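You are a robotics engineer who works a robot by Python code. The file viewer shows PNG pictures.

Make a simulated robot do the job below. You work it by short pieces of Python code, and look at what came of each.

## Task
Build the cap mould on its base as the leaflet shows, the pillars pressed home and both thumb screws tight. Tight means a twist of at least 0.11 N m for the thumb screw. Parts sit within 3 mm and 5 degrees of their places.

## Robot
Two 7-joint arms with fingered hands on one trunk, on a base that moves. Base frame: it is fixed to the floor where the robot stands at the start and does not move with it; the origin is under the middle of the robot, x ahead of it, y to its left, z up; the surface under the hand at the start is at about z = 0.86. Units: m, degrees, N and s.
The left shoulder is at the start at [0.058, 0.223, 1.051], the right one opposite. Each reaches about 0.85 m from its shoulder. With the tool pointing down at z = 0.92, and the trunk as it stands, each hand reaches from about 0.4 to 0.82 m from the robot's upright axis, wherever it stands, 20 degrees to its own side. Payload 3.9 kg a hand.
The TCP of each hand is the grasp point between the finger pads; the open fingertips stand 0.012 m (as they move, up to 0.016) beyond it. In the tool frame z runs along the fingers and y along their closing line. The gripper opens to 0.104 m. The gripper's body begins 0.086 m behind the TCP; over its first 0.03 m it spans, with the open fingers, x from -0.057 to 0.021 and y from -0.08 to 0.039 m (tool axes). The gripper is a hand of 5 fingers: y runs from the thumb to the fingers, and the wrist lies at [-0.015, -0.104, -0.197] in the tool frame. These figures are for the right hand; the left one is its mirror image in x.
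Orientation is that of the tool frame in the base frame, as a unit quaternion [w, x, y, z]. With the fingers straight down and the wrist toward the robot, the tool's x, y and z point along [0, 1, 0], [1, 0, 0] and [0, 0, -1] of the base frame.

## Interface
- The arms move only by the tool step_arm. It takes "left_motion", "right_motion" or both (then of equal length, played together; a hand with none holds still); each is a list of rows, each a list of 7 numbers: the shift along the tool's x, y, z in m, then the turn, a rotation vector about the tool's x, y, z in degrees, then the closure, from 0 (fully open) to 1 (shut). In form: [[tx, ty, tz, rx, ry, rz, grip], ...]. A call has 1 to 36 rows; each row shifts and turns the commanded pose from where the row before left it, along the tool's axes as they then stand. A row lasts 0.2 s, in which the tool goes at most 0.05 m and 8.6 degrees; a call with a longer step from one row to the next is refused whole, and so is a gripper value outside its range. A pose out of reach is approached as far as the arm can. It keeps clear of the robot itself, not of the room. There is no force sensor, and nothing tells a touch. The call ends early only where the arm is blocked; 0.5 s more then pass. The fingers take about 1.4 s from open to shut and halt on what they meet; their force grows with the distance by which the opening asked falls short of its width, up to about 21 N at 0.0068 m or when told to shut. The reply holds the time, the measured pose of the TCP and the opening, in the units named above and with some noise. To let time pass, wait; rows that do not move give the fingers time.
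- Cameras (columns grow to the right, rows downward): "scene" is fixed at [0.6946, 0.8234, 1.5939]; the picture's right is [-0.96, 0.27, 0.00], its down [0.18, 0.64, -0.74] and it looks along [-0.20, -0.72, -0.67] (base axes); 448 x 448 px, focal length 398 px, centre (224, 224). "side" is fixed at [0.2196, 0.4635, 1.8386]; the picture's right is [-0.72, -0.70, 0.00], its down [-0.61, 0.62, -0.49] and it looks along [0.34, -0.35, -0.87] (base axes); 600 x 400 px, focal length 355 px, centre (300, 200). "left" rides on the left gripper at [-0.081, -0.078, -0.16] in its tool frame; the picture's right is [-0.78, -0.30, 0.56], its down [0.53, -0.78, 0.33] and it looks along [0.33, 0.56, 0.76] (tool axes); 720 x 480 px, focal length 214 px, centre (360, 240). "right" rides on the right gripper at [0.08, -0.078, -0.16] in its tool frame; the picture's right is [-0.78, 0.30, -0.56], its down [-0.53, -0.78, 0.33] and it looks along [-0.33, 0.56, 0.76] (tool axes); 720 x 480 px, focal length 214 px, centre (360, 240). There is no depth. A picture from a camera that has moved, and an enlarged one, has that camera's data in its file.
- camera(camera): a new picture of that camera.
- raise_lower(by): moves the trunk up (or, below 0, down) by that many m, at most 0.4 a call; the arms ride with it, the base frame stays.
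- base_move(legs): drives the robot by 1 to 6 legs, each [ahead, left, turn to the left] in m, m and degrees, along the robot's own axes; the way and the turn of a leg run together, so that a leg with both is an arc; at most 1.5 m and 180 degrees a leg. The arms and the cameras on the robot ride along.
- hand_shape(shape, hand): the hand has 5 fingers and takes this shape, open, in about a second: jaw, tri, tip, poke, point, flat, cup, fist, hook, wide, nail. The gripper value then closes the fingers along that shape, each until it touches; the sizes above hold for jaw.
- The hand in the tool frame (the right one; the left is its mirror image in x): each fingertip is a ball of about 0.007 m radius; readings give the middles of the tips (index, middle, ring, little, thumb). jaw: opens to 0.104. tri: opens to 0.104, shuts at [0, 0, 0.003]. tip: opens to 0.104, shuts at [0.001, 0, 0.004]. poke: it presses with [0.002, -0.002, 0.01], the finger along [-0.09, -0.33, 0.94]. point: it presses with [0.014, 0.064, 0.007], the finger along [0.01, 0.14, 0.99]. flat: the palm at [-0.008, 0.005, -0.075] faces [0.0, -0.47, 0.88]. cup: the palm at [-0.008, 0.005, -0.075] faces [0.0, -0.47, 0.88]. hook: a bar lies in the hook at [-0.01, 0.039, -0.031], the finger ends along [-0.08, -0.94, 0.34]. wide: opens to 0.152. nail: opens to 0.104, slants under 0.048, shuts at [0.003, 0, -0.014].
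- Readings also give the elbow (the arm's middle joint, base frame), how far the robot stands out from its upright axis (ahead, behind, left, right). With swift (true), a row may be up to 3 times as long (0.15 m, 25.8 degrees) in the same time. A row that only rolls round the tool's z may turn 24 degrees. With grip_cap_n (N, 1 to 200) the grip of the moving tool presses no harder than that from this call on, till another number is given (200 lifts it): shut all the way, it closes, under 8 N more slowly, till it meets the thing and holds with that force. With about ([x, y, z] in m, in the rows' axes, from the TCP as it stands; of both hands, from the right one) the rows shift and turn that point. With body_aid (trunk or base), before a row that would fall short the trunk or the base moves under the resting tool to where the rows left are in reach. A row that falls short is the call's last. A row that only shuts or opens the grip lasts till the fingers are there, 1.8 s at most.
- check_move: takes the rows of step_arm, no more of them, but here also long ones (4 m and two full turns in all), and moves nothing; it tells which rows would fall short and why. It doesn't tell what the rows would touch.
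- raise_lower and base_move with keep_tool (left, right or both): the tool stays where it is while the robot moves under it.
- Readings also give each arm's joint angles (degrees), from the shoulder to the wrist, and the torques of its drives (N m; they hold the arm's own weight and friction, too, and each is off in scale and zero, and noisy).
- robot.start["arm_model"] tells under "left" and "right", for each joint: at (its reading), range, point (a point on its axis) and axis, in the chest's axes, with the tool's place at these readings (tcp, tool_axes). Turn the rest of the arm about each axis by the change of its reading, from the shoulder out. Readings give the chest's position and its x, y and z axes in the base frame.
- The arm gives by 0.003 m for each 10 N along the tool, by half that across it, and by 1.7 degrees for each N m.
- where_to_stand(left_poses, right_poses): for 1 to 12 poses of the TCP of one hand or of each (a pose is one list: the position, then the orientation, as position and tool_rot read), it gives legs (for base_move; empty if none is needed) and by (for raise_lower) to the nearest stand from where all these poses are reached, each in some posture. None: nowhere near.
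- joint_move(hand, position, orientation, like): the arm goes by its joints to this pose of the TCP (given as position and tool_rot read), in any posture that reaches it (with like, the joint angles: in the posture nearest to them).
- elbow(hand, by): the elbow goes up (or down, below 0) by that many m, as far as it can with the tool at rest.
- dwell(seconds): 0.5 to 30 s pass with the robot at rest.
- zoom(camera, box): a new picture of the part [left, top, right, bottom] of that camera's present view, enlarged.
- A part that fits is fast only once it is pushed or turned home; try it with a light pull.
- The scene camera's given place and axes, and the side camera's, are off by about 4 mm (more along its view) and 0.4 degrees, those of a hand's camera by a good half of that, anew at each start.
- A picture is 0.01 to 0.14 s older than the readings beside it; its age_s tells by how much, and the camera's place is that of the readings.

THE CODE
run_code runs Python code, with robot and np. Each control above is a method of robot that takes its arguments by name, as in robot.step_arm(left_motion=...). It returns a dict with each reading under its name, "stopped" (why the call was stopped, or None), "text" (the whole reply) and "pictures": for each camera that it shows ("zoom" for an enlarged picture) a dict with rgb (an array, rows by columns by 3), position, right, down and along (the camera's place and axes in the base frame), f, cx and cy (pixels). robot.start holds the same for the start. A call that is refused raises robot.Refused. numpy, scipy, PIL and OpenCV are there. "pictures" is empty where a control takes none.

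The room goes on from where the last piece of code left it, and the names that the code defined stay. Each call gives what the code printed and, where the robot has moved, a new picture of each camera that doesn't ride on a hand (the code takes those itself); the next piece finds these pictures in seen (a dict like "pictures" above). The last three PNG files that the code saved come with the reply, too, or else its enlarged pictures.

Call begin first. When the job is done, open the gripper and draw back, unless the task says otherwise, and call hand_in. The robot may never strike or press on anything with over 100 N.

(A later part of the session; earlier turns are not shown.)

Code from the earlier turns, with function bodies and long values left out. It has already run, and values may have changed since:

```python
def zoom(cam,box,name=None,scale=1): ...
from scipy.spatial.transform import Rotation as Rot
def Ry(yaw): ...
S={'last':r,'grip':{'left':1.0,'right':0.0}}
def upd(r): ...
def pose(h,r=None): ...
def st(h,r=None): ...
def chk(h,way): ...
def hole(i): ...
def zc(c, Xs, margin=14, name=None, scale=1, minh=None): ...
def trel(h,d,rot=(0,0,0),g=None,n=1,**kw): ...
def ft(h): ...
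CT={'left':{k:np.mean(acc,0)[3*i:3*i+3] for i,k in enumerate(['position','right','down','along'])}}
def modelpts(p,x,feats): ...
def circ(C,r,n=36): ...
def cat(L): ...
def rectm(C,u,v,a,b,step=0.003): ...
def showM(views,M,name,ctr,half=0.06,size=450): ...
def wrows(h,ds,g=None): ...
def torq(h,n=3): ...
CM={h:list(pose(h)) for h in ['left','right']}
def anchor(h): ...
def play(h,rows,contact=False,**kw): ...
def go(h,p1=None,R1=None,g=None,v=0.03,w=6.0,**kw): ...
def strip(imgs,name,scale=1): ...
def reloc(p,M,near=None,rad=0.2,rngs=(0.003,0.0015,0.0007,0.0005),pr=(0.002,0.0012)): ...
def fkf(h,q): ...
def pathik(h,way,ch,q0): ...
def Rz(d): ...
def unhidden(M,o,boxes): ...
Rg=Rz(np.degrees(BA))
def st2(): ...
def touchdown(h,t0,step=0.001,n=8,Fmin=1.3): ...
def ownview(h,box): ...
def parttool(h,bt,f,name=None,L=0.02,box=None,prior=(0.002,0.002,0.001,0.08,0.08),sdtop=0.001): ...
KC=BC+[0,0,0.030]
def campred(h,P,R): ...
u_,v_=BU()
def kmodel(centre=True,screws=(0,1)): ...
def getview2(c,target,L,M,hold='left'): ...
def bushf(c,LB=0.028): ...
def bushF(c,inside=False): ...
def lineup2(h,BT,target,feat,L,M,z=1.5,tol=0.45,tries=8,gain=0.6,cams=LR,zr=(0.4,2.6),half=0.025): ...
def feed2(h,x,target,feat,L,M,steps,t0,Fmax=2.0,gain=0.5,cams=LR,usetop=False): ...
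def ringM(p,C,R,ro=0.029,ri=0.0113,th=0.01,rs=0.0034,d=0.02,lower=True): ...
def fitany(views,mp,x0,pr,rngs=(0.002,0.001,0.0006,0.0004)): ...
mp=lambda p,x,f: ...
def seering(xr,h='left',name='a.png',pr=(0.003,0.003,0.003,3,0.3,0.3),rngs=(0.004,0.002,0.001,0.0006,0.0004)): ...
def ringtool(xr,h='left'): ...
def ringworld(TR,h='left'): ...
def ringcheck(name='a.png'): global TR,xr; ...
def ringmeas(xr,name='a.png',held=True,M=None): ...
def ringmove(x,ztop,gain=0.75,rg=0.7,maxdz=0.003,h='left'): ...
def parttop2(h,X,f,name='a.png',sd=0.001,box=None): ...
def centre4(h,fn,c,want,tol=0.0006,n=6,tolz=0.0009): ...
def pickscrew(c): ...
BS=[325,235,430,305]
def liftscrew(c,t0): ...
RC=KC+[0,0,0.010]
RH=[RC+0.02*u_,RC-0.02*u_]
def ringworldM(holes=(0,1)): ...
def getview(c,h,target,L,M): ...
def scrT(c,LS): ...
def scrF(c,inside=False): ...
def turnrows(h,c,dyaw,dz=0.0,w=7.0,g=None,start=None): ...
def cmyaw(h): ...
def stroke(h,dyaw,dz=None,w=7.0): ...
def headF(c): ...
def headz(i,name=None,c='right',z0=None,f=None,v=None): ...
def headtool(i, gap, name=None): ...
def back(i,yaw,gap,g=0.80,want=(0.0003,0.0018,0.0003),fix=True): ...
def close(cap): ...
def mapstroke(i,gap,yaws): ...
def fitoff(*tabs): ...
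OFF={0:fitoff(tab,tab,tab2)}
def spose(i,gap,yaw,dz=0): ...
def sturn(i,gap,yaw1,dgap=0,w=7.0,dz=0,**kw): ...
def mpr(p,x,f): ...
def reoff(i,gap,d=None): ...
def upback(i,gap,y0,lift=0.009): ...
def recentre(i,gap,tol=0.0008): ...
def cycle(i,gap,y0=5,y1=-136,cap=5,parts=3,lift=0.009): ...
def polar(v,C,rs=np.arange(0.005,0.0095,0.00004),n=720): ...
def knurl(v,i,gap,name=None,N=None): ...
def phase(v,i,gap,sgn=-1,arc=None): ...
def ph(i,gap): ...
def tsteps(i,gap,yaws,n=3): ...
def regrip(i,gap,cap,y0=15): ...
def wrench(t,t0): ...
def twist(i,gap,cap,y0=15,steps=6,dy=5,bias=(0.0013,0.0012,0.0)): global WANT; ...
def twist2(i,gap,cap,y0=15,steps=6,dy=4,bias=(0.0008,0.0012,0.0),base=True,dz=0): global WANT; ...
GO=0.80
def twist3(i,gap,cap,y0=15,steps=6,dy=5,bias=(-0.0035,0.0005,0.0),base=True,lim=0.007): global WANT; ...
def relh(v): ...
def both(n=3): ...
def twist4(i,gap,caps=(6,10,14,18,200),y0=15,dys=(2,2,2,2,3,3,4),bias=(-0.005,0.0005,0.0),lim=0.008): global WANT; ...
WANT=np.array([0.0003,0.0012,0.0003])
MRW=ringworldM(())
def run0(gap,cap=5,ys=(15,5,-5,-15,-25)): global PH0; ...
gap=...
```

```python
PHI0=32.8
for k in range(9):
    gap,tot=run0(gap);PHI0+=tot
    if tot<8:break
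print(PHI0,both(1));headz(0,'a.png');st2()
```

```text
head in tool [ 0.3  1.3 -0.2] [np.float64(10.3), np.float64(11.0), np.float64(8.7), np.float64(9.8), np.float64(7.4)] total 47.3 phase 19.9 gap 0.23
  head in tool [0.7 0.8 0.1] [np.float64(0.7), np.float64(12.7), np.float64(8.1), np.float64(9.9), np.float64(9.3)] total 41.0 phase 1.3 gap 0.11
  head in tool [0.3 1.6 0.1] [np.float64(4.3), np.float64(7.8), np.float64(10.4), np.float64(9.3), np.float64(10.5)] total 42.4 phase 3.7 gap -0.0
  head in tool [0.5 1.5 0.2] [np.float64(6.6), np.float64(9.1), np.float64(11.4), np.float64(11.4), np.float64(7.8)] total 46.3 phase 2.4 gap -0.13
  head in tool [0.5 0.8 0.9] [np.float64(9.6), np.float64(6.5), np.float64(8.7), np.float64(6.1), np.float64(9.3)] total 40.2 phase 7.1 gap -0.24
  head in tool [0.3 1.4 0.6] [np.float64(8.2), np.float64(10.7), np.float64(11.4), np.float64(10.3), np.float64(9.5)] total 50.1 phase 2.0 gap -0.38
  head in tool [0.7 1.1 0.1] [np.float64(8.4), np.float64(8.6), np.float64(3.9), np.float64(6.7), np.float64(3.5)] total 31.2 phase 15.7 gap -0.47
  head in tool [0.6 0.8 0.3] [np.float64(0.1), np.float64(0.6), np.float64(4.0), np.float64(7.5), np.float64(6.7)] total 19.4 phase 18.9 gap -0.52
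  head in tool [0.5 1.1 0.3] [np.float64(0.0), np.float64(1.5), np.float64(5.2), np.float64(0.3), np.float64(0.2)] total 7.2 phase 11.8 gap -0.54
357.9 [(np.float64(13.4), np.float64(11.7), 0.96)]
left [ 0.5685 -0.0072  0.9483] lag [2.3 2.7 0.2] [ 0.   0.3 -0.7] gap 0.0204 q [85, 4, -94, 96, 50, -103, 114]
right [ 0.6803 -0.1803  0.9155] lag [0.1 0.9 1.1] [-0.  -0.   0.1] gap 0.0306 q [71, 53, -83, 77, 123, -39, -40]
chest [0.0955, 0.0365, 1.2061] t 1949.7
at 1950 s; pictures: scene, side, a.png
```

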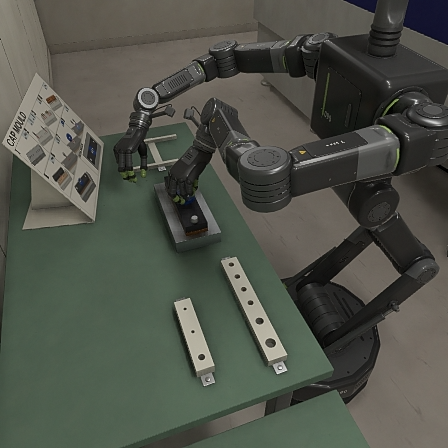

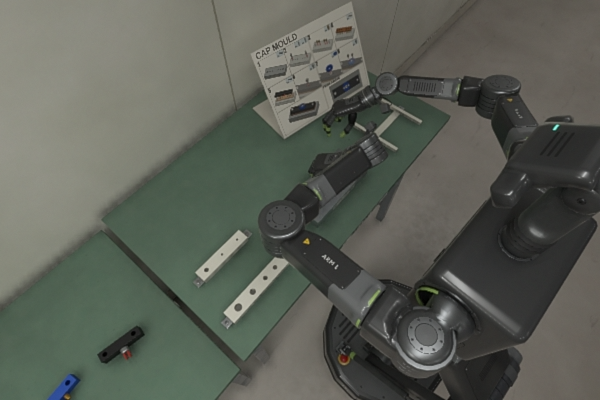

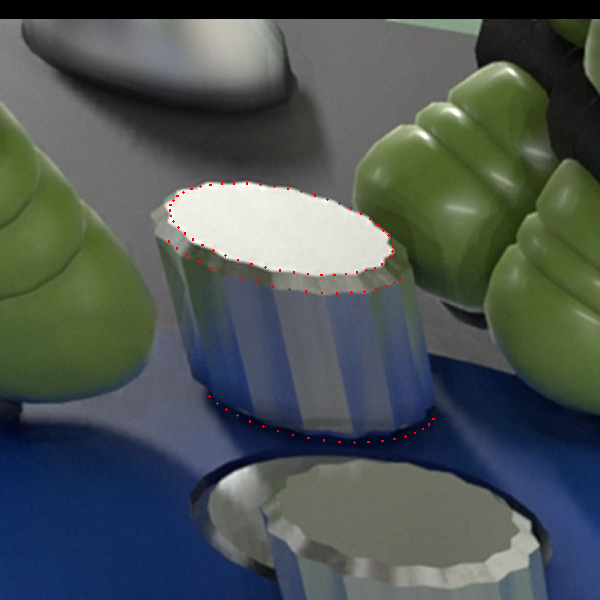

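```python
gap=-0.15;reoff(0,gap);recentre(0,gap)
def wtool(t,t0):
    W=wrench(t,t0);R=pose('left')[1];return np.array([*(R.T@W[:3]),-W[5]])   # tool forces, clockwise twist
sturn(0,gap,0,w=7);recentre(0,gap);print();t0=torq('left',4);close(8);D=[]
for d in([0,0,0],[1.5,0,0],[-3,0,0],[1.5,0,0],[0,1.5,0],[0,-3,0],[0,1.5,0],[0,0,-1.5],[0,0,2.2],[0,0,-0.7]):
    if any(d):trel('left',np.array(d)*1e-3,contact=True)
    w=wtool(torq('left',3),t0);D.append(w);print(d,w.round(3),ph(0,gap)[0])
trel('left',[0,0,0],g=GO,contact=True);print('open',wtool(torq('left',3),t0).round(3))
D=np.array(D);A=np.c_[D[:,:3],np.ones(len(D))];cf=np.linalg.lstsq(A,D[:,3],rcond=None)[0];print(cf,(D[:,3]-A@cf).round(3))
```

```text
head in tool [ 0.5  1.1 -0.1]   head in tool [0.8 1.5 0.6] 
[0, 0, 0] [ 0.691 -0.036 -0.489  0.019] 12.0
[1.5, 0, 0] [2.826 0.589 0.024 0.025] 11.9
[-3, 0, 0] [-2.334 -0.757  0.207  0.005] 12.0
[1.5, 0, 0] [ 0.013 -1.924  0.469  0.019] 11.9
[0, 1.5, 0] [-0.043  2.169  0.267  0.013] 11.9
[0, -3, 0] [ 0.04  -2.775 -0.076 -0.002] 11.9
[0, 1.5, 0] [ 1.332 -0.508 -1.686  0.005] 11.9
[0, 0, -1.5] [ 1.345  0.408 -4.796  0.01 ] 11.7
[0, 0, 2.2] [ 2.096 -1.27  -1.091  0.012] 11.9
[0, 0, -0.7] [ 1.495  0.248 -2.098  0.021] 11.8
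open [-0.061  0.078  0.095  0.001]
[0.0032 0.0025 0.0018 0.0128] [ 0.004  0.001  0.001  0.01  -0.006 -0.008 -0.008  0.001 -0.003  0.007]
at 1979 s; pictures: scene, side, 4100_zoom.png, 4106_zoom.png, 4107_zoom.png
```

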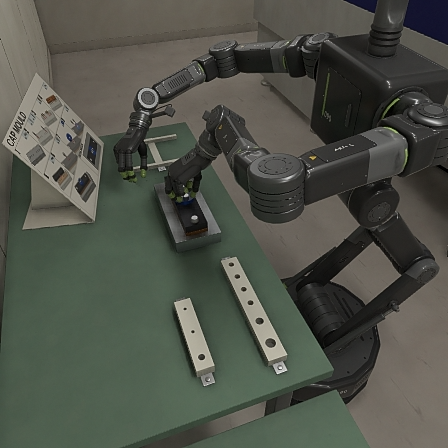

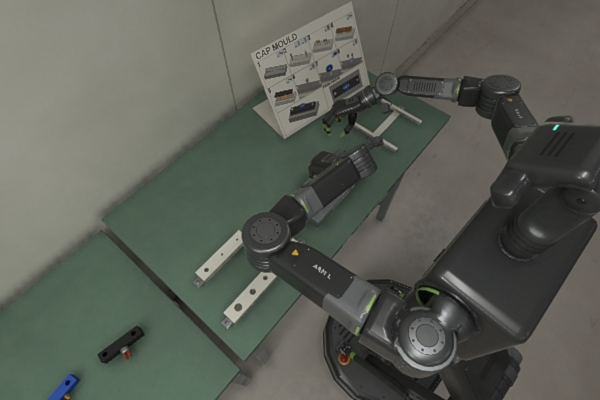

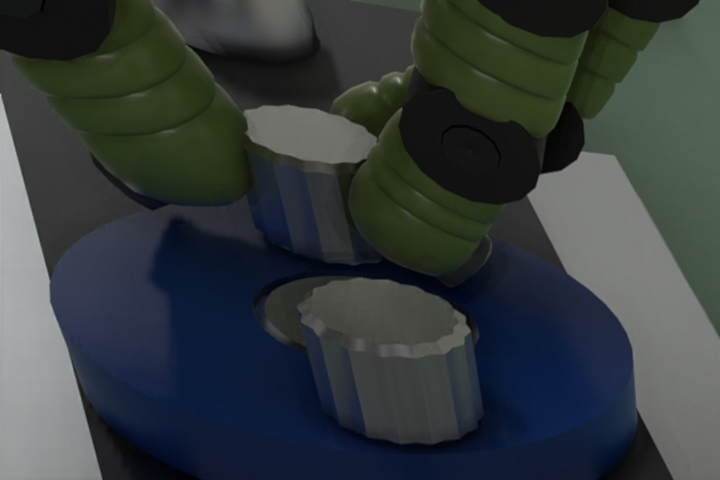

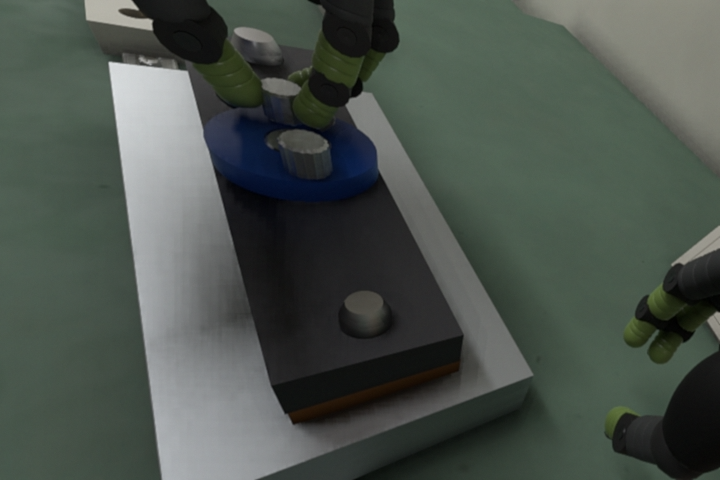

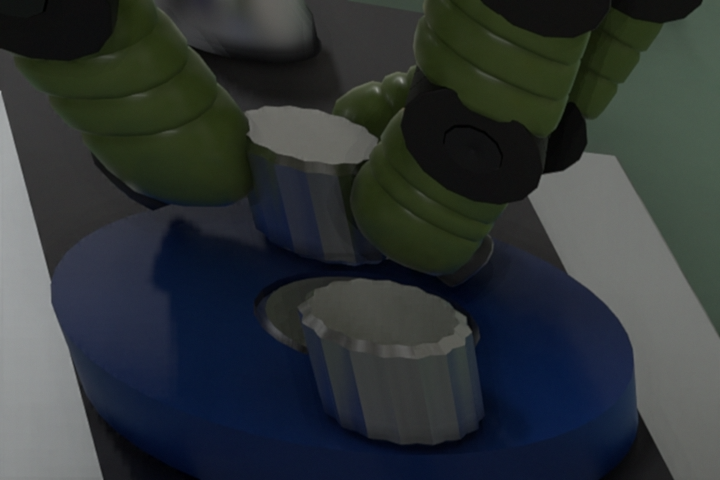

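```python
CF=cf.copy();DATA=[];PHI={0:0.0}
def logstroke(i,cap,ys=(17,9,1,-7,-15,-23),y0=25,base=True):
    sturn(i,gap,y0,w=7);recentre(i,gap,tol=0.0007);print()
    if base:
        B=[]
        for y in ys:sturn(i,gap,y,w=6);B.append(torq('left',2))
        S['B']=B;sturn(i,gap,y0,w=7)
    a=ph(i,gap)[0];close(min(cap,6))
    if cap>6:close(cap)
    for k,y in enumerate(ys):
        sturn(i,gap,y,w=6);w=wtool(torq('left',2),S['B'][k]);b=ph(i,gap)[0];d=(a-b+8)%22.5-8;a=b;PHI[i]+=d;Tq=w[3]-CF[:3]@w[:3]
        DATA.append((i,cap,y,PHI[i],d,Tq,*w[:3]));print('  cap',cap,'yaw',y,'phi %.1f d %.1f T %.3f'%(PHI[i],d,Tq),'F',w[:3].round(1),end=' ');ft('left')
    trel('left',[0,0,0],g=GO,contact=True);w=wtool(torq('left',2),S['B'][k]);b=ph(i,gap)[0];PHI[i]+=(a-b+11)%22.5-11;print('  open',w.round(3),'phi %.1f'%PHI[i],'phase',b)
logstroke(0,8);logstroke(0,8,base=False);logstroke(0,10)
```

```text
head in tool [-0.   0.9  0.2] 
  cap 8 yaw 17 phi -0.2 d -0.2 T 0.007 F [-0.2  2.1 -2. ] gap 0.0109 [[-8.0, 10.7, 2.9], [8.1, 9.9, 2.8], [-0.9, -11.8, 2.6]] t 2001.0
  cap 8 yaw 9 phi 0.3 d 0.5 T 0.053 F [-1.1  3.6  0.4] gap 0.0102 [[-8.0, 10.7, 2.9], [8.9, 9.2, 3.0], [-0.3, -13.2, 2.0]] t 2002.6
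  cap 8 yaw 1 phi 1.1 d 0.8 T 0.087 F [-3.   4.5  0.3] gap 0.0101 [[-8.0, 10.7, 2.9], [9.0, 7.9, 2.9], [-1.7, -13.3, 3.5]] t 2004.5
  cap 8 yaw -7 phi 2.1 d 1.0 T 0.049 F [1.  4.  1.1] gap 0.0104 [[-7.7, 10.2, 3.0], [8.5, 9.9, 3.1], [0.6, -12.8, 3.3]] t 2006.3
  cap 8 yaw -15 phi 2.1 d 0.0 T 0.015 F [1.2 2.6 0.4] gap 0.0105 [[-8.1, 11.8, 3.1], [8.5, 9.9, 3.1], [-1.1, -12.1, 3.4]] t 2008.0
  cap 8 yaw -23 phi 3.9 d 1.8 T 0.048 F [-0.7  4.5  0.9] gap 0.01 [[-9.1, 11.5, 3.8], [7.9, 9.6, 2.9], [2.2, -13.3, 3.5]] t 2009.9
  open [-0.044  0.138 -0.17   0.005] phi 3.4 phase 8.3
  head in tool [0.6 1.1 0.1] 
  cap 8 yaw 17 phi 3.3 d -0.1 T -0.008 F [-1.5 -2.4 -2.3] gap 0.0087 [[-7.7, 9.2, 4.2], [8.1, 6.8, 4.4], [-1.0, -15.1, 3.1]] t 2021.2
  cap 8 yaw 9 phi 3.5 d 0.2 T 0.021 F [-2.7 -1.8 -0.6] gap 0.0087 [[-8.4, 9.2, 4.2], [8.8, 5.7, 3.0], [-0.2, -14.0, 1.8]] t 2023.2
  cap 8 yaw 1 phi 3.7 d 0.2 T 0.083 F [-3.7 -0.2 -0.2] gap 0.0081 [[-8.4, 9.2, 4.2], [9.1, 4.9, 3.4], [-0.2, -14.0, 1.8]] t 2024.9
  cap 8 yaw -7 phi 4.0 d 0.3 T 0.083 F [-4.6 -2.4 -1.6] gap 0.0066 [[-8.3, 10.2, 3.7], [9.0, 4.9, 3.1], [-0.7, -13.9, 3.4]] t 2026.7
  cap 8 yaw -15 phi 4.2 d 0.2 T 0.050 F [-5.2 -1.5  0.3] gap 0.002 [[-9.6, 8.7, 5.2], [8.0, 3.9, 4.3], [1.6, -14.2, 3.5]] t 2028.5
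  cap 8 yaw -23 phi 4.6 d 0.4 T 0.048 F [-4.9 -0.2 -0.2] gap 0.0026 [[-9.6, 8.7, 5.2], [9.4, 1.7, 4.5], [-0.1, -14.2, 3.7]] t 2030.4
  open [-0.098  0.128 -0.262  0.009] phi 4.7 phase 7.0
  head in tool [0.5 0.9 0.4] 
  cap 10 yaw 17 phi 5.0 d 0.3 T 0.040 F [0.2 0.9 0.5] gap 0.0055 [[-9.1, 8.1, 3.6], [8.7, 7.4, 3.3], [-0.3, -14.2, 3.5]] t 2054.3
  cap 10 yaw 9 phi 5.0 d 0.0 T 0.049 F [-2.1 -0.3 -0.3] gap 0.0066 [[-9.4, 9.2, 4.3], [8.9, 5.9, 3.8], [0.9, -13.9, 3.2]] t 2056.3
  cap 10 yaw 1 phi 5.6 d 0.6 T 0.072 F [-3.9  0.6  0.4] gap 0.0058 [[-9.1, 9.3, 5.1], [8.3, 6.4, 3.0], [0.0, -13.4, 2.9]] t 2058.1
  cap 10 yaw -7 phi 11.7 d 6.1 T 0.090 F [-5.1  0.7  0.6] gap 0.0058 [[-9.1, 9.3, 5.1], [8.3, 6.4, 3.0], [0.0, -13.4, 2.9]] t 2059.8
  cap 10 yaw -15 phi 16.6 d 4.9 T 0.131 F [-3.   0.9  0.1] gap 0.004 [[-9.1, 9.3, 5.1], [9.3, 6.5, 4.2], [0.3, -12.8, 3.1]] t 2061.6
  cap 10 yaw -23 phi 19.7 d 3.1 T 0.090 F [-3.7  0.7 -0.3] gap 0.0052 [[-7.9, 9.1, 5.1], [9.8, 5.6, 2.9], [3.4, -13.7, 1.8]] t 2063.5
  open [-0.045  0.016  0.046  0.014] phi 18.8 phase 15.4
at 2066 s; pictures: scene, side, 4323_zoom.png, 4328_zoom.png, 4329_zoom.png
```

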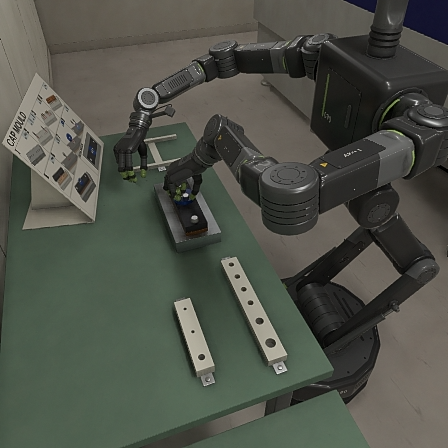

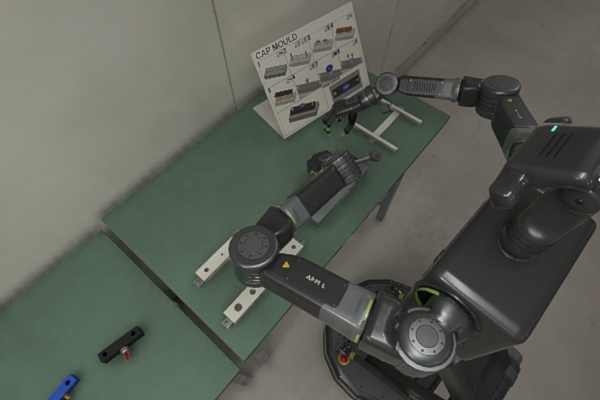

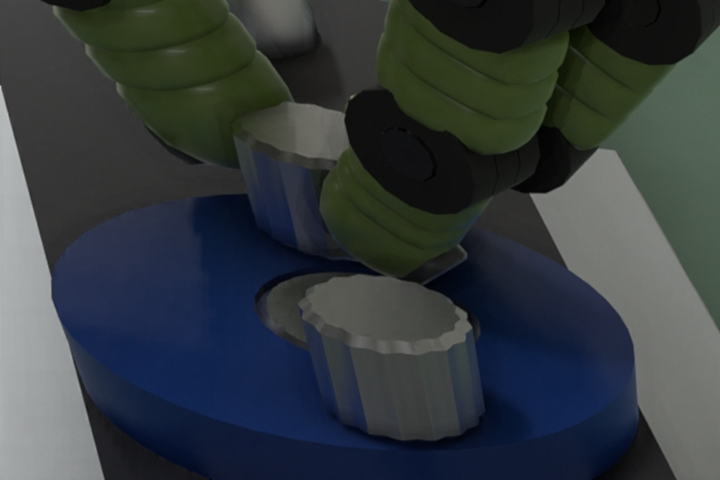

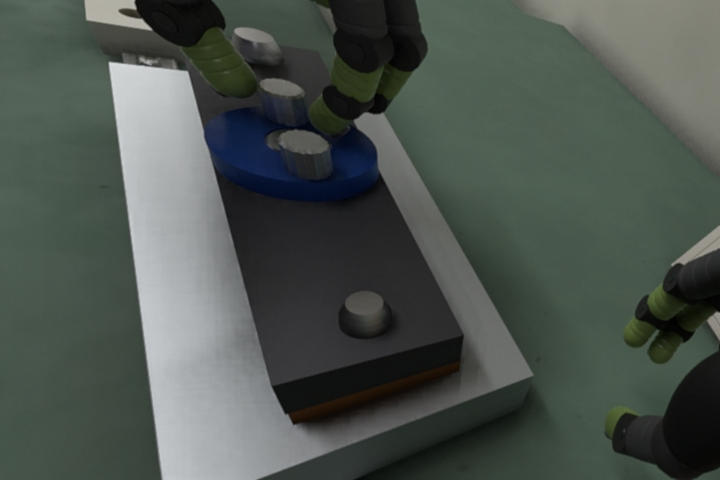

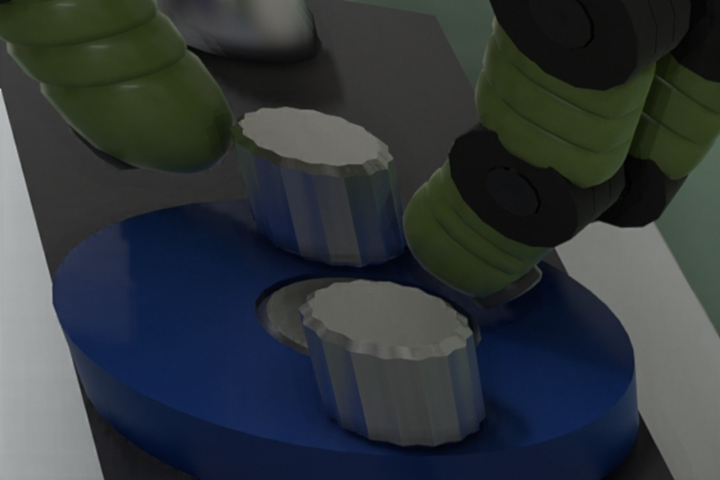

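```python
def Rside(h,yaw,tau): return Rz(yaw)@Rot.from_euler('x',tau if h=='left' else -tau,degrees=True).as_matrix()@Ry(0)
ch=(np.array(S['last']['chest position']),np.array(S['last']['chest axes']).T)
def elbowpos(h,q,ch):
    p,Rc,Pj,A=fkf(h,q);return (ch[0]+ch[1]@Pj[3]).round(3),(ch[0]+ch[1]@Pj[5]).round(3)
for h,i,sg in(('left',0,1),('right',1,-1)):
    P=RH[i]+[0,0,0.0105];q0=np.array(S['last'][h+'_joint angles'])
    way=[(P+[0,0,0.04],Rside(h,sg*y,t)) for y,t in[(-25,0),(-70,0),(-110,0),(-115,20),(-115,40),(-115,60)]]+[(P,Rside(h,sg*y,60)) for y in(-100,-115,-130,-145,-160,-175)]
    for o in pathik(h,way,ch,q0):print(h,o,elbowpos(h,o[0],ch))
```

```text
left (array([ 92.,  20., -95., 108.,  55., -70.,  70.]), np.float64(0.0), np.float64(36.3)) (array([0.447, 0.353, 1.207]), array([0.479, 0.053, 1.181]))
left (array([ 91.,  25., -93.,  98.,  87., -50.,   4.]), np.float64(0.0), np.float64(46.1)) (array([0.438, 0.38 , 1.203]), array([0.546, 0.098, 1.185]))
left (array([ 85.,  17., -84.,  78., 113., -69., -55.]), np.float64(0.0), np.float64(40.3)) (array([0.45 , 0.337, 1.172]), array([0.617, 0.084, 1.184]))
left (array([ 83.,  26., -84.,  95., 101., -55., -59.]), np.float64(0.0), np.float64(48.7)) (array([0.433, 0.386, 1.164]), array([0.564, 0.113, 1.176]))
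left (array([ 80.,  33., -87., 109.,  79., -38., -53.]), np.float64(0.0), np.float64(34.8)) (array([0.413, 0.421, 1.15 ]), array([0.508, 0.134, 1.146]))
left (array([ 68.,  38., -83., 117.,  46., -27., -45.]), np.float64(0.0), np.float64(26.6)) (array([0.382, 0.446, 1.101]), array([0.466, 0.155, 1.101]))
left (array([ 49.,  32., -73., 119.,  17., -43., -29.]), np.float64(0.0), np.float64(24.6)) (array([0.35 , 0.417, 1.016]), array([0.427, 0.127, 1.054]))
left (array([ 64.,  38., -86., 114.,  41., -23., -45.]), np.float64(0.0), np.float64(29.7)) (array([0.373, 0.446, 1.083]), array([0.466, 0.158, 1.057]))
left (array([  99.,   30., -129.,  106.,   59.,   13.,  -46.]), np.float64(0.0), np.float64(18.1)) (array([0.423, 0.41 , 1.232]), array([0.508, 0.18 , 1.055]))
left (array([ 102.,   25., -133.,   95.,   27.,   33.,  -17.]), np.float64(0.0), np.float64(13.7)) (array([0.433, 0.385, 1.248]), array([0.559, 0.182, 1.061]))
left (array([  96.,   23., -126.,   81.,    6.,   52.,   -5.]), np.float64(0.0), np.float64(20.5)) (array([0.44 , 0.373, 1.219]), array([0.61 , 0.18 , 1.058]))
left (array([  90.,   18., -119.,   65.,   -5.,   72.,   -3.]), np.float64(0.0), np.float64(28.1)) (array([0.449, 0.344, 1.188]), array([0.658, 0.17 , 1.055]))
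right (array([ 96.,  42., -99., 118.,  58., -62.,  61.]), np.float64(0.0), np.float64(25.6)) (array([ 0.392, -0.391,  1.22 ]), array([ 0.484, -0.104,  1.186]))
right (array([ 94.,  45., -97., 105.,  98., -48., -13.]), np.float64(0.0), np.float64(39.1)) (array([ 0.381, -0.404,  1.212]), array([ 0.549, -0.153,  1.184]))
right (array([ 88.,  36., -88.,  86., 120., -72., -65.]), np.float64(0.0), np.float64(43.1)) (array([ 0.412, -0.363,  1.187]), array([ 0.621, -0.143,  1.187]))
right (array([ 84.,  45., -85., 101., 111., -58., -73.]), np.float64(0.0), np.float64(43.2)) (array([ 0.38 , -0.404,  1.173]), array([ 0.566, -0.164,  1.177]))
right (array([ 78.,  54., -84., 114., 100., -39., -79.]), np.float64(0.0), np.float64(30.5)) (array([ 0.34 , -0.44 ,  1.156]), array([ 0.508, -0.188,  1.148]))
right (array([ 68.,  60., -83., 120.,  90., -19., -89.]), np.float64(0.0), np.float64(23.6)) (array([ 0.304, -0.46 ,  1.133]), array([ 0.469, -0.209,  1.098]))
right (array([ 45.,  55., -66., 125.,  33., -28., -41.]), np.float64(0.0), np.float64(19.0)) (array([ 0.282, -0.444,  1.061]), array([ 0.429, -0.179,  1.06 ]))
right (array([  77.,   59., -102.,  117.,   99.,   -7.,  -99.]), np.float64(0.0), np.float64(26.7)) (array([ 0.315, -0.457,  1.152]), array([ 0.467, -0.214,  1.055]))
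right (array([  58.,   56.,  -74.,  107.,  126.,  -35., -136.]), np.float64(0.0), np.float64(36.2)) (array([ 0.306, -0.447,  1.097]), array([ 0.514, -0.23 ,  1.059]))
right (array([  54.,   50.,  -64.,   95.,  129.,  -58., -147.]), np.float64(0.0), np.float64(25.3)) (array([ 0.32 , -0.426,  1.073]), array([ 0.563, -0.245,  1.056]))
right (array([  54.,   41.,  -57.,   82.,  128.,  -80., -154.]), np.float64(0.0), np.float64(18.2)) (array([ 0.348, -0.388,  1.055]), array([ 0.613, -0.24 ,  1.057]))
right (array([  58.,   31.,  -56.,   68.,  125.,  -99., -162.]), np.float64(0.0), np.float64(10.1)) (array([ 0.384, -0.341,  1.053]), array([ 0.659, -0.213,  1.056]))
at 2066 s; pictures: none, as the robot has not moved
```

```python
play('left',wrows('left',[[0,0,0.005]]*8),contact=True);anchor('left')
upd(robot.hand_shape(shape='tip',hand='left'));S['grip']['left']=0;trel('left',[0,0,0],g=0.72);anchor('left')
TAU=57;P=RH[0]+[0,0,0.055]
way=[(P,Rside('left',y,t)) for y,t in[(-80,0),(-135,0),(-135,30),(-135,TAU)]]
chk('left',way+[(P-[0,0,0.044],Rside('left',y,TAU)) for y in(-125,-150,-170)])
for p_,R_ in way:
    go('left',p_,R_,v=0.015,w=5);st('left');print(S['last']['left_elbow'])
    if S['last']['stopped']:break
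zoom('left',[240,160,540,360],'a.png',1.3);zoom('right',[60,60,420,300],'b.png',1.3);ft('left')
```

```text
every row is in reach
left fingertips at the last pose, as now bent (base frame): [[0.548, -0.013, 0.945], [0.566, 0.028, 0.981], [0.569, 0.028, 0.999], [0.57, 0.027, 1.012], [0.59, -0.005, 0.946]]
left p [ 0.5683 -0.0074  0.9919] yaw -80.1 z [ 0.001  0.008 -1.   ] gap 0.0293 q [89.2, 23.6, -89.3, 94.1, 95.2, -54.0, -12.3] t 2074.1
[0.4418, 0.3746, 1.1931]
left p [ 0.568  -0.0074  0.9919] yaw -135.0 z [ 0.001 -0.003 -1.   ] gap 0.0293 q [84.6, 8.6, -81.1, 64.3, 117.1, -87.6, -79.9] t 2076.7
[0.4572, 0.2923, 1.1695]
left p [ 0.5684 -0.007   0.9923] yaw -134.9 z [ 0.356 -0.352 -0.866] gap 0.0293 q [76.1, 25.7, -75.6, 92.0, 106.7, -62.2, -87.4] t 2078.3
[0.4277, 0.3888, 1.1327]
left p [ 0.5659 -0.0052  0.9898] yaw -134.8 z [ 0.594 -0.589 -0.547] gap 0.0293 q [62.3, 36.1, -70.0, 105.5, 101.3, -40.5, -105.5] t 2079.9
[0.3762, 0.44, 1.0768]
gap 0.0293 [[-0.3, 21.3, 3.9], [8.8, -4.2, -47.2], [0.7, -21.7, 3.2]] t 2079.9
at 2080 s; pictures: scene, side, a.png, b.png
```

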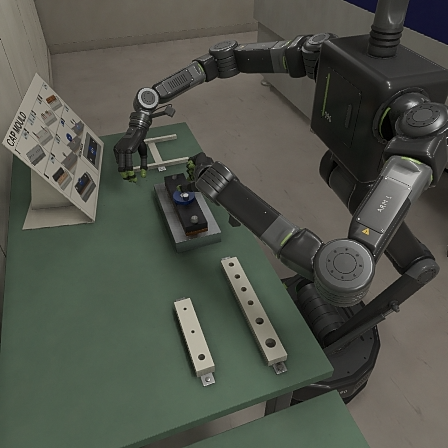

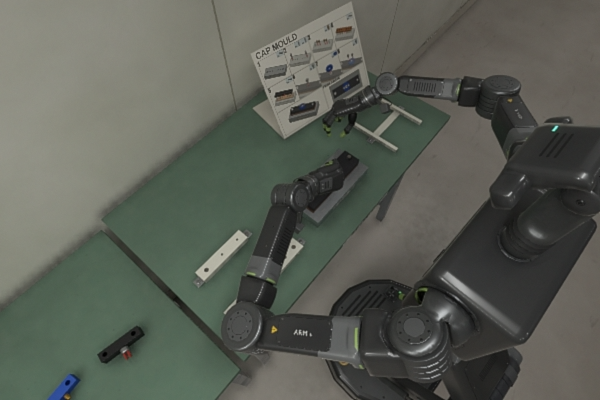

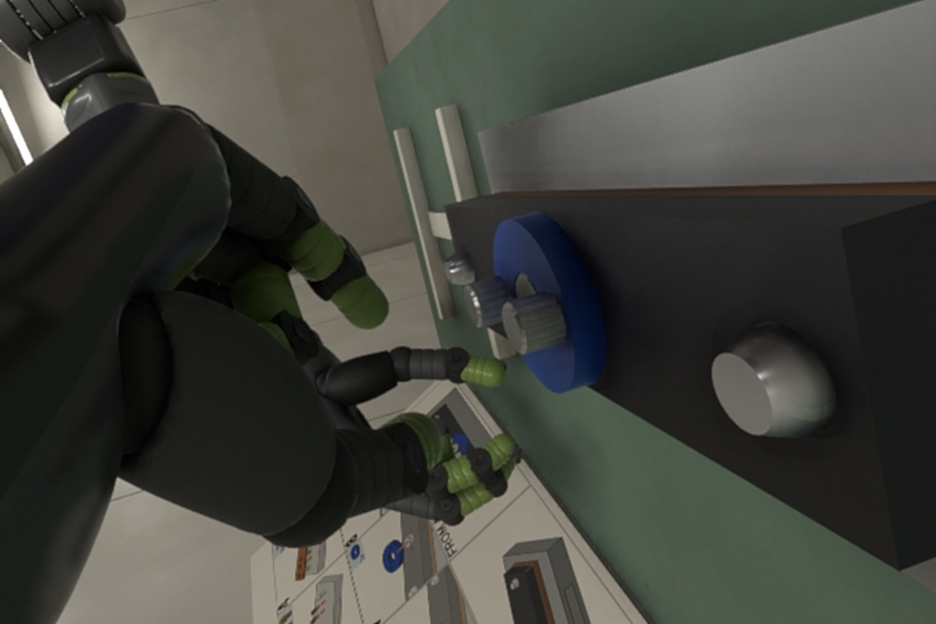

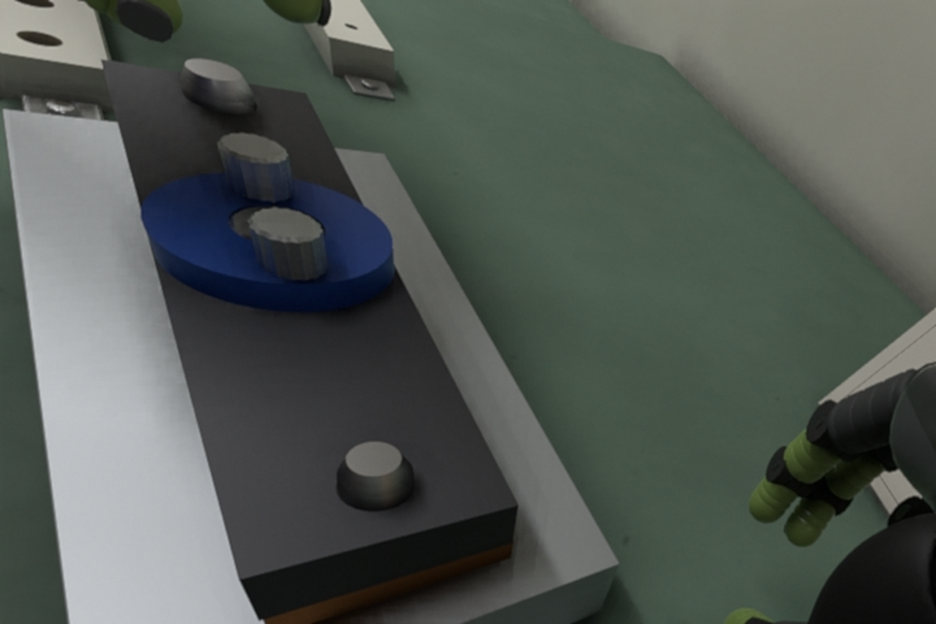

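```python
RY=np.array([0.0001,0.0005,0.0002])   # ring's measured offset from the plate model
def sidemodel(v):
    L=[circ(hole(0)+[0,0,0.0405],0.0075,30),circ(hole(5)+[0,0,0.0405],0.0055,24)]+rectm(KC,u_,v_,0.115,0.029)
    L.append(modelpts(v,np.array([*(RC+RY),0,0]),[('arc',0,0.029,-110,110),('arc',-0.01,0.029,-75,75),('sil',-0.009,-0.001,0.029)]))
    for k in(0,1):L.append(modelpts(v,np.array([*(RH[k]+RY),0,0]),[('arc',0.0138,0.0068,0,353),('sil',0.002,0.012,0.0078),('arc',0.0002,0.0077,-60,60)]))
    return cat(L)
def toolfix(h,name=None):
    p0,R0_=pose(h);w=ownview(h,[250,170,550,370] if h=='left' else [170,170,470,370])
    M=sidemodel(w);M=unhidden(M,w['position'],[((RC,Rg),[-0.02,-0.02,-0.011],[0.02,0.02,-0.001]),((KC,Rg),[-0.028,-0.114,-0.03],[0.028,0.114,-0.001])])
    w=reloc(w,M,RC,rngs=(0.003,0.0015,0.001,0.0006,0.0005),pr=(0.003,0.003))
    c=CT[h];Rc=np.stack([c['right'],c['down'],c['along']],1);Rw=np.stack([w['right'],w['down'],w['along']],1);R=Rw@Rc.T;p=w['position']-R@np.array(c['position'])
    if name:showM([w],M,name,RC+[0,0.02 if h=='left' else -0.02,0.005],0.06,800)
    return p,R,w['q']
PIN=np.array([0.0002,0.0,0.0036])
def pinchoff(h,i,zt=0.0105,name=None):
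    p,R,q=toolfix(h,name);e=p+R@PIN-(RH[i]+RY+[0,0,zt]);print('pinch off',(e*1e3).round(1),'reading shift',((p-pose(h)[0])*1e3).round(1),q);return e
e=pinchoff('left',0,name='a.png')
R=Rside('left',-125,TAU);go('left',RH[0]+RY+[0,0,0.0105+0.016]-R@PIN,R,v=0.008,w=3);e=pinchoff('left',0,name='b.png')
zc('right',[RC+np.array([a,b,0.015]) for a in(-0.05,0.05) for b in(0.07,-0.03)],margin=3,name='c.png',scale=1.5);
```

```text
pinch off [ 0.   2.5 41.4] reading shift [-0.1  3.6 -0.1] 269/470
pinch off [-2.2  5.  15.9] reading shift [-0.5  3.7 -0.5] 296/459
at 2081 s; pictures: scene, side, a.png, b.png, c.png
```

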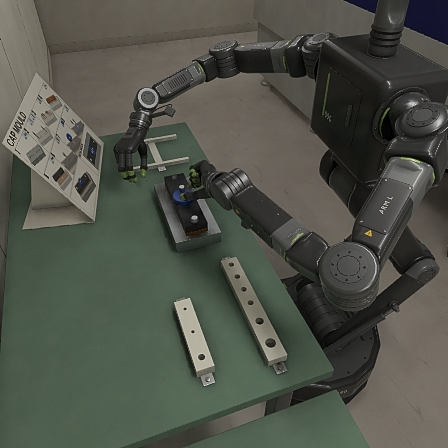

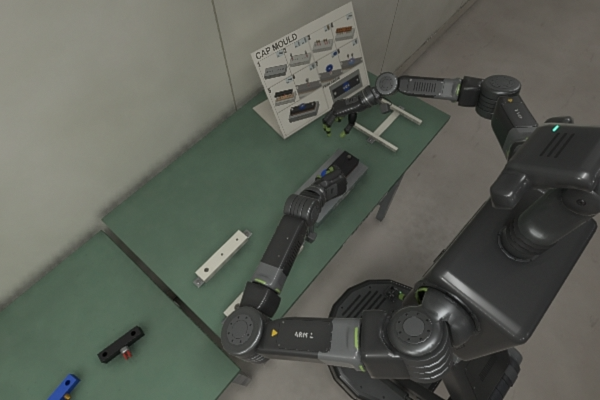

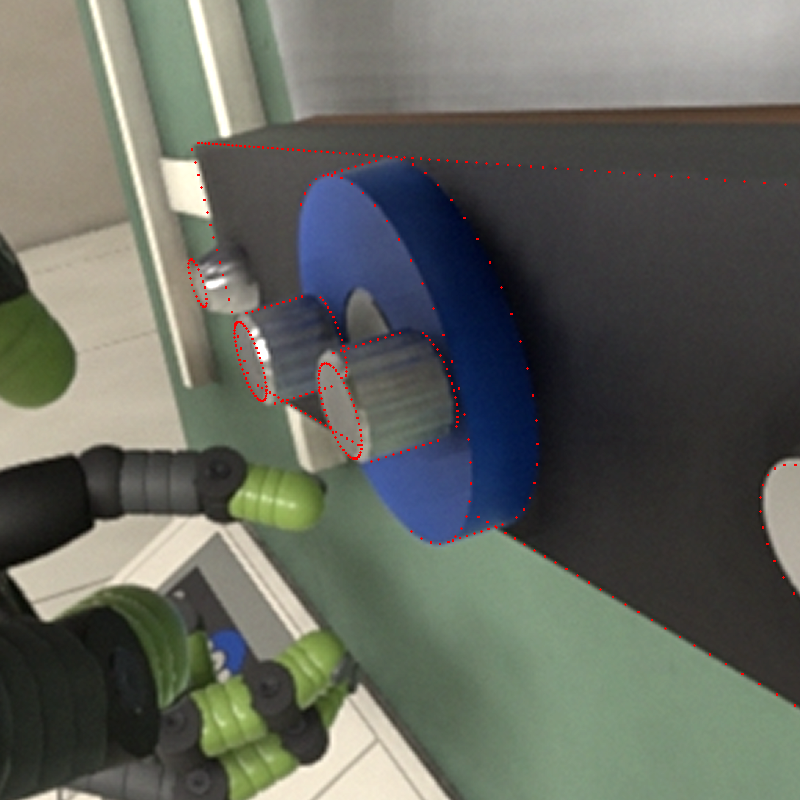

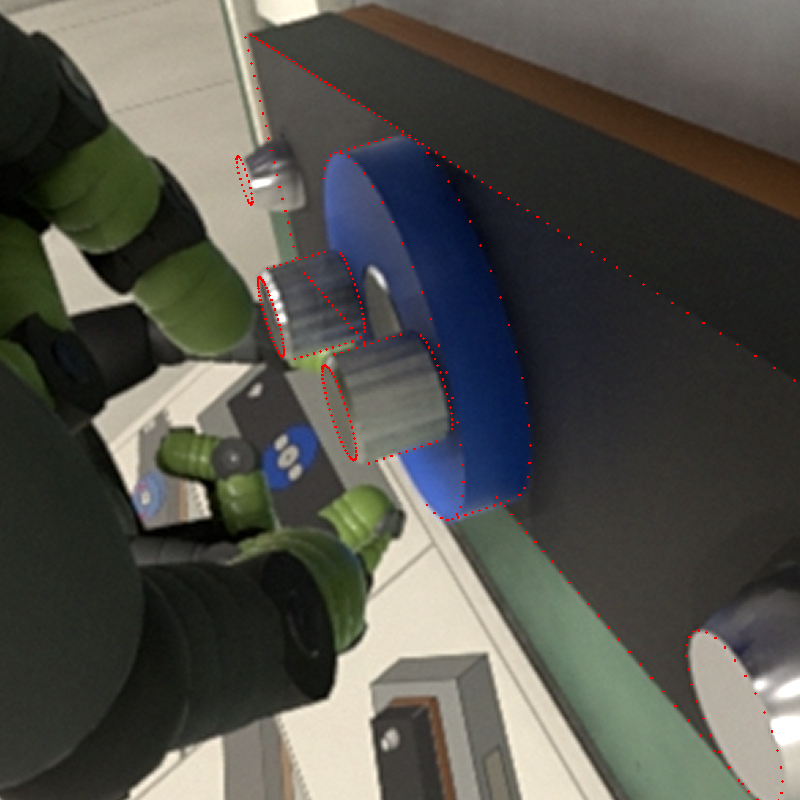

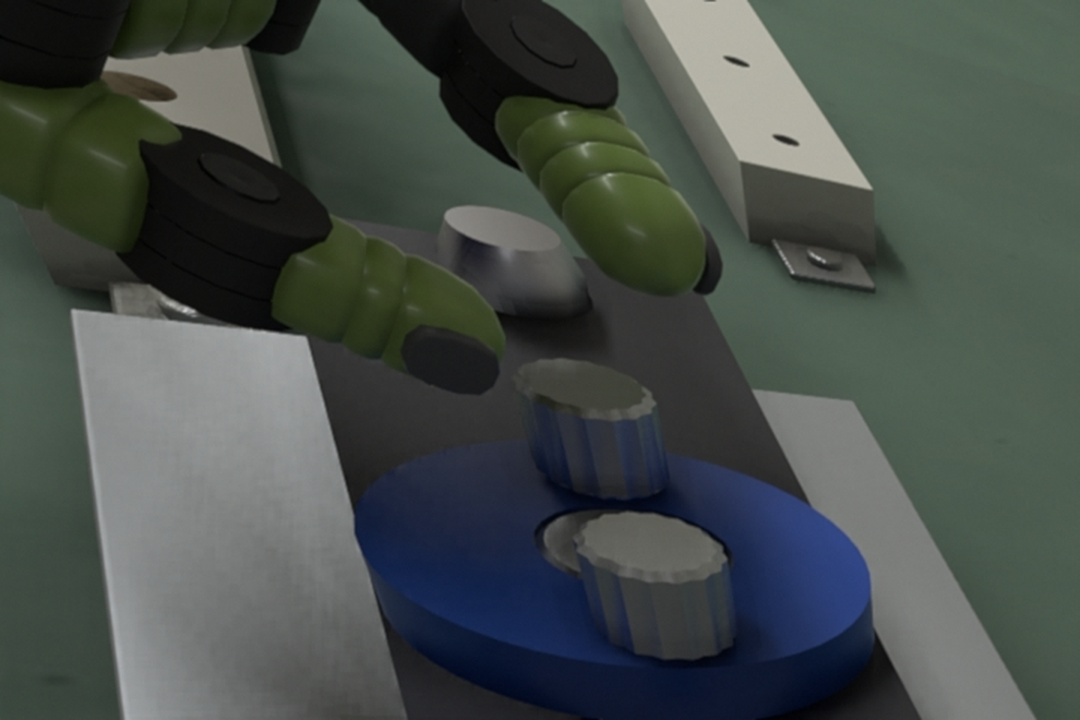

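```python
SO={};YAW={}
def sidepose(h,i,yaw,dz=0):
    R=Rside(h,yaw,TAU);return RH[i]+RY+[0,0,0.0105+dz]-R@PIN+np.array([np.polyval(c,yaw) for c in SO[h]]),R
def sideturn(h,i,yaw1,dz=0,w=3.0,dz0=None):
    y0=YAW[h];n=max(2,int(np.ceil(abs(yaw1-y0)/w*1.2)));t=np.linspace(0,1,n+1);s=0.6*t+0.4*(3*t**2-2*t**3);rows=[];p,R=CM[h]
    e0=p-sidepose(h,i,y0,dz)[0];n=n
    for k in s[1:]:
        p1,R1=sidepose(h,i,y0+(yaw1-y0)*k,dz);p1=p1+e0*(1-k)
        rows.append([float(a) for a in [*(R.T@(p1-p)),*np.degrees(Rot.from_matrix(R.T@R1).as_rotvec()),S['grip'][h]]]);p,R=p1,R1
    YAW[h]=yaw1;return play(h,rows,contact=True)
def sidecentre(h,i,dz=0,tol=0.0007,name=None):
    for k in range(5):
        e=pinchoff(h,i,0.0105+dz,name)
        if np.linalg.norm(e)<tol or k==4:break
        d=np.clip(-0.75*e,-0.004,0.004);n=max(1,int(np.ceil(np.linalg.norm(d)/0.002)));play(h,wrows(h,[d/n]*n),contact=True)
    d=CM[h][0]-e-sidepose(h,i,YAW[h],dz)[0]
    for k in range(3):SO[h][k][-1]+=d[k]
def sidemap(h,i,yaws,dz):
    tab=[]
    for y in yaws:
        if y!=YAW[h]:sideturn(h,i,y,dz)
        e=pinchoff(h,i,0.0105+dz);R=Rside(h,y,TAU);tab.append([y,*(CM[h][0]-e-(RH[i]+RY+[0,0,0.0105+dz]-R@PIN))]);print('   ',y,np.round(S['last'][h+'_joint angles']).tolist(),S['last'][h+'_elbow'])
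    return np.array(tab)
SO['left']=[np.zeros(2) for k in range(3)];YAW['left']=-125
sidecentre('left',0,0.012)
tb=sidemap('left',0,[-125,-137,-149,-161,-173],0.012);print((tb*[1,1e3,1e3,1e3]).round(1))
SO['left']=[np.polyfit(tb[:,0],tb[:,k],1) for k in(1,2,3)]
zc('right',[RC+np.array([a,b,0.015]) for a in(-0.05,0.05) for b in(0.07,-0.03)],margin=3,name='c.png',scale=1.5);
```

```text
pinch off [-2.2  5.   3.9] reading shift [-0.5  3.6 -0.5] 297/459
pinch off [-0.1  0.7  1. ] reading shift [-1.5  3.5 -0.6] 264/457
pinch off [-0.   0.  -0.2] reading shift [-2.3  4.5  0.7] 234/454
pinch off [ 0.  -0.  -0.2] reading shift [-2.3  4.5  0.7] 244/454
    -125 [61.0, 37.0, -76.0, 110.0, 80.0, -30.0, -85.0] [0.3709, 0.4443, 1.0731]
pinch off [ 0.4 -0.4  0.4] reading shift [-0.4  3.3 -1.3] 215/465
    -137 [60.0, 35.0, -71.0, 102.0, 105.0, -40.0, -114.0] [0.3737, 0.4361, 1.0652]
pinch off [ 0.3 -0.2 -0.2] reading shift [-0.4  2.5 -1.3] 260/486
    -149 [60.0, 31.0, -68.0, 93.0, 117.0, -54.0, -131.0] [0.3852, 0.4198, 1.0591]
pinch off [ 0.8 -2.9 -0.6] reading shift [-0.9  0.8 -1.9] 247/469
    -161 [62.0, 26.0, -66.0, 82.0, 122.0, -70.0, -142.0] [0.4022, 0.393, 1.0637]
pinch off [ 1.9 -0.7  0.3] reading shift [ 0.3  1.9 -2.1] 272/455
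    -173 [65.0, 20.0, -67.0, 69.0, 126.0, -84.0, -152.0] [0.4183, 0.3568, 1.0743]
[[-125.     1.3   -4.     0.6]
 [-137.     0.9   -3.5    0.2]
 [-149.     1.    -3.7    0.9]
 [-161.     0.5   -1.1    1.2]
 [-173.    -0.6   -3.2    0.4]]
at 2088 s; pictures: scene, side, c.png
```

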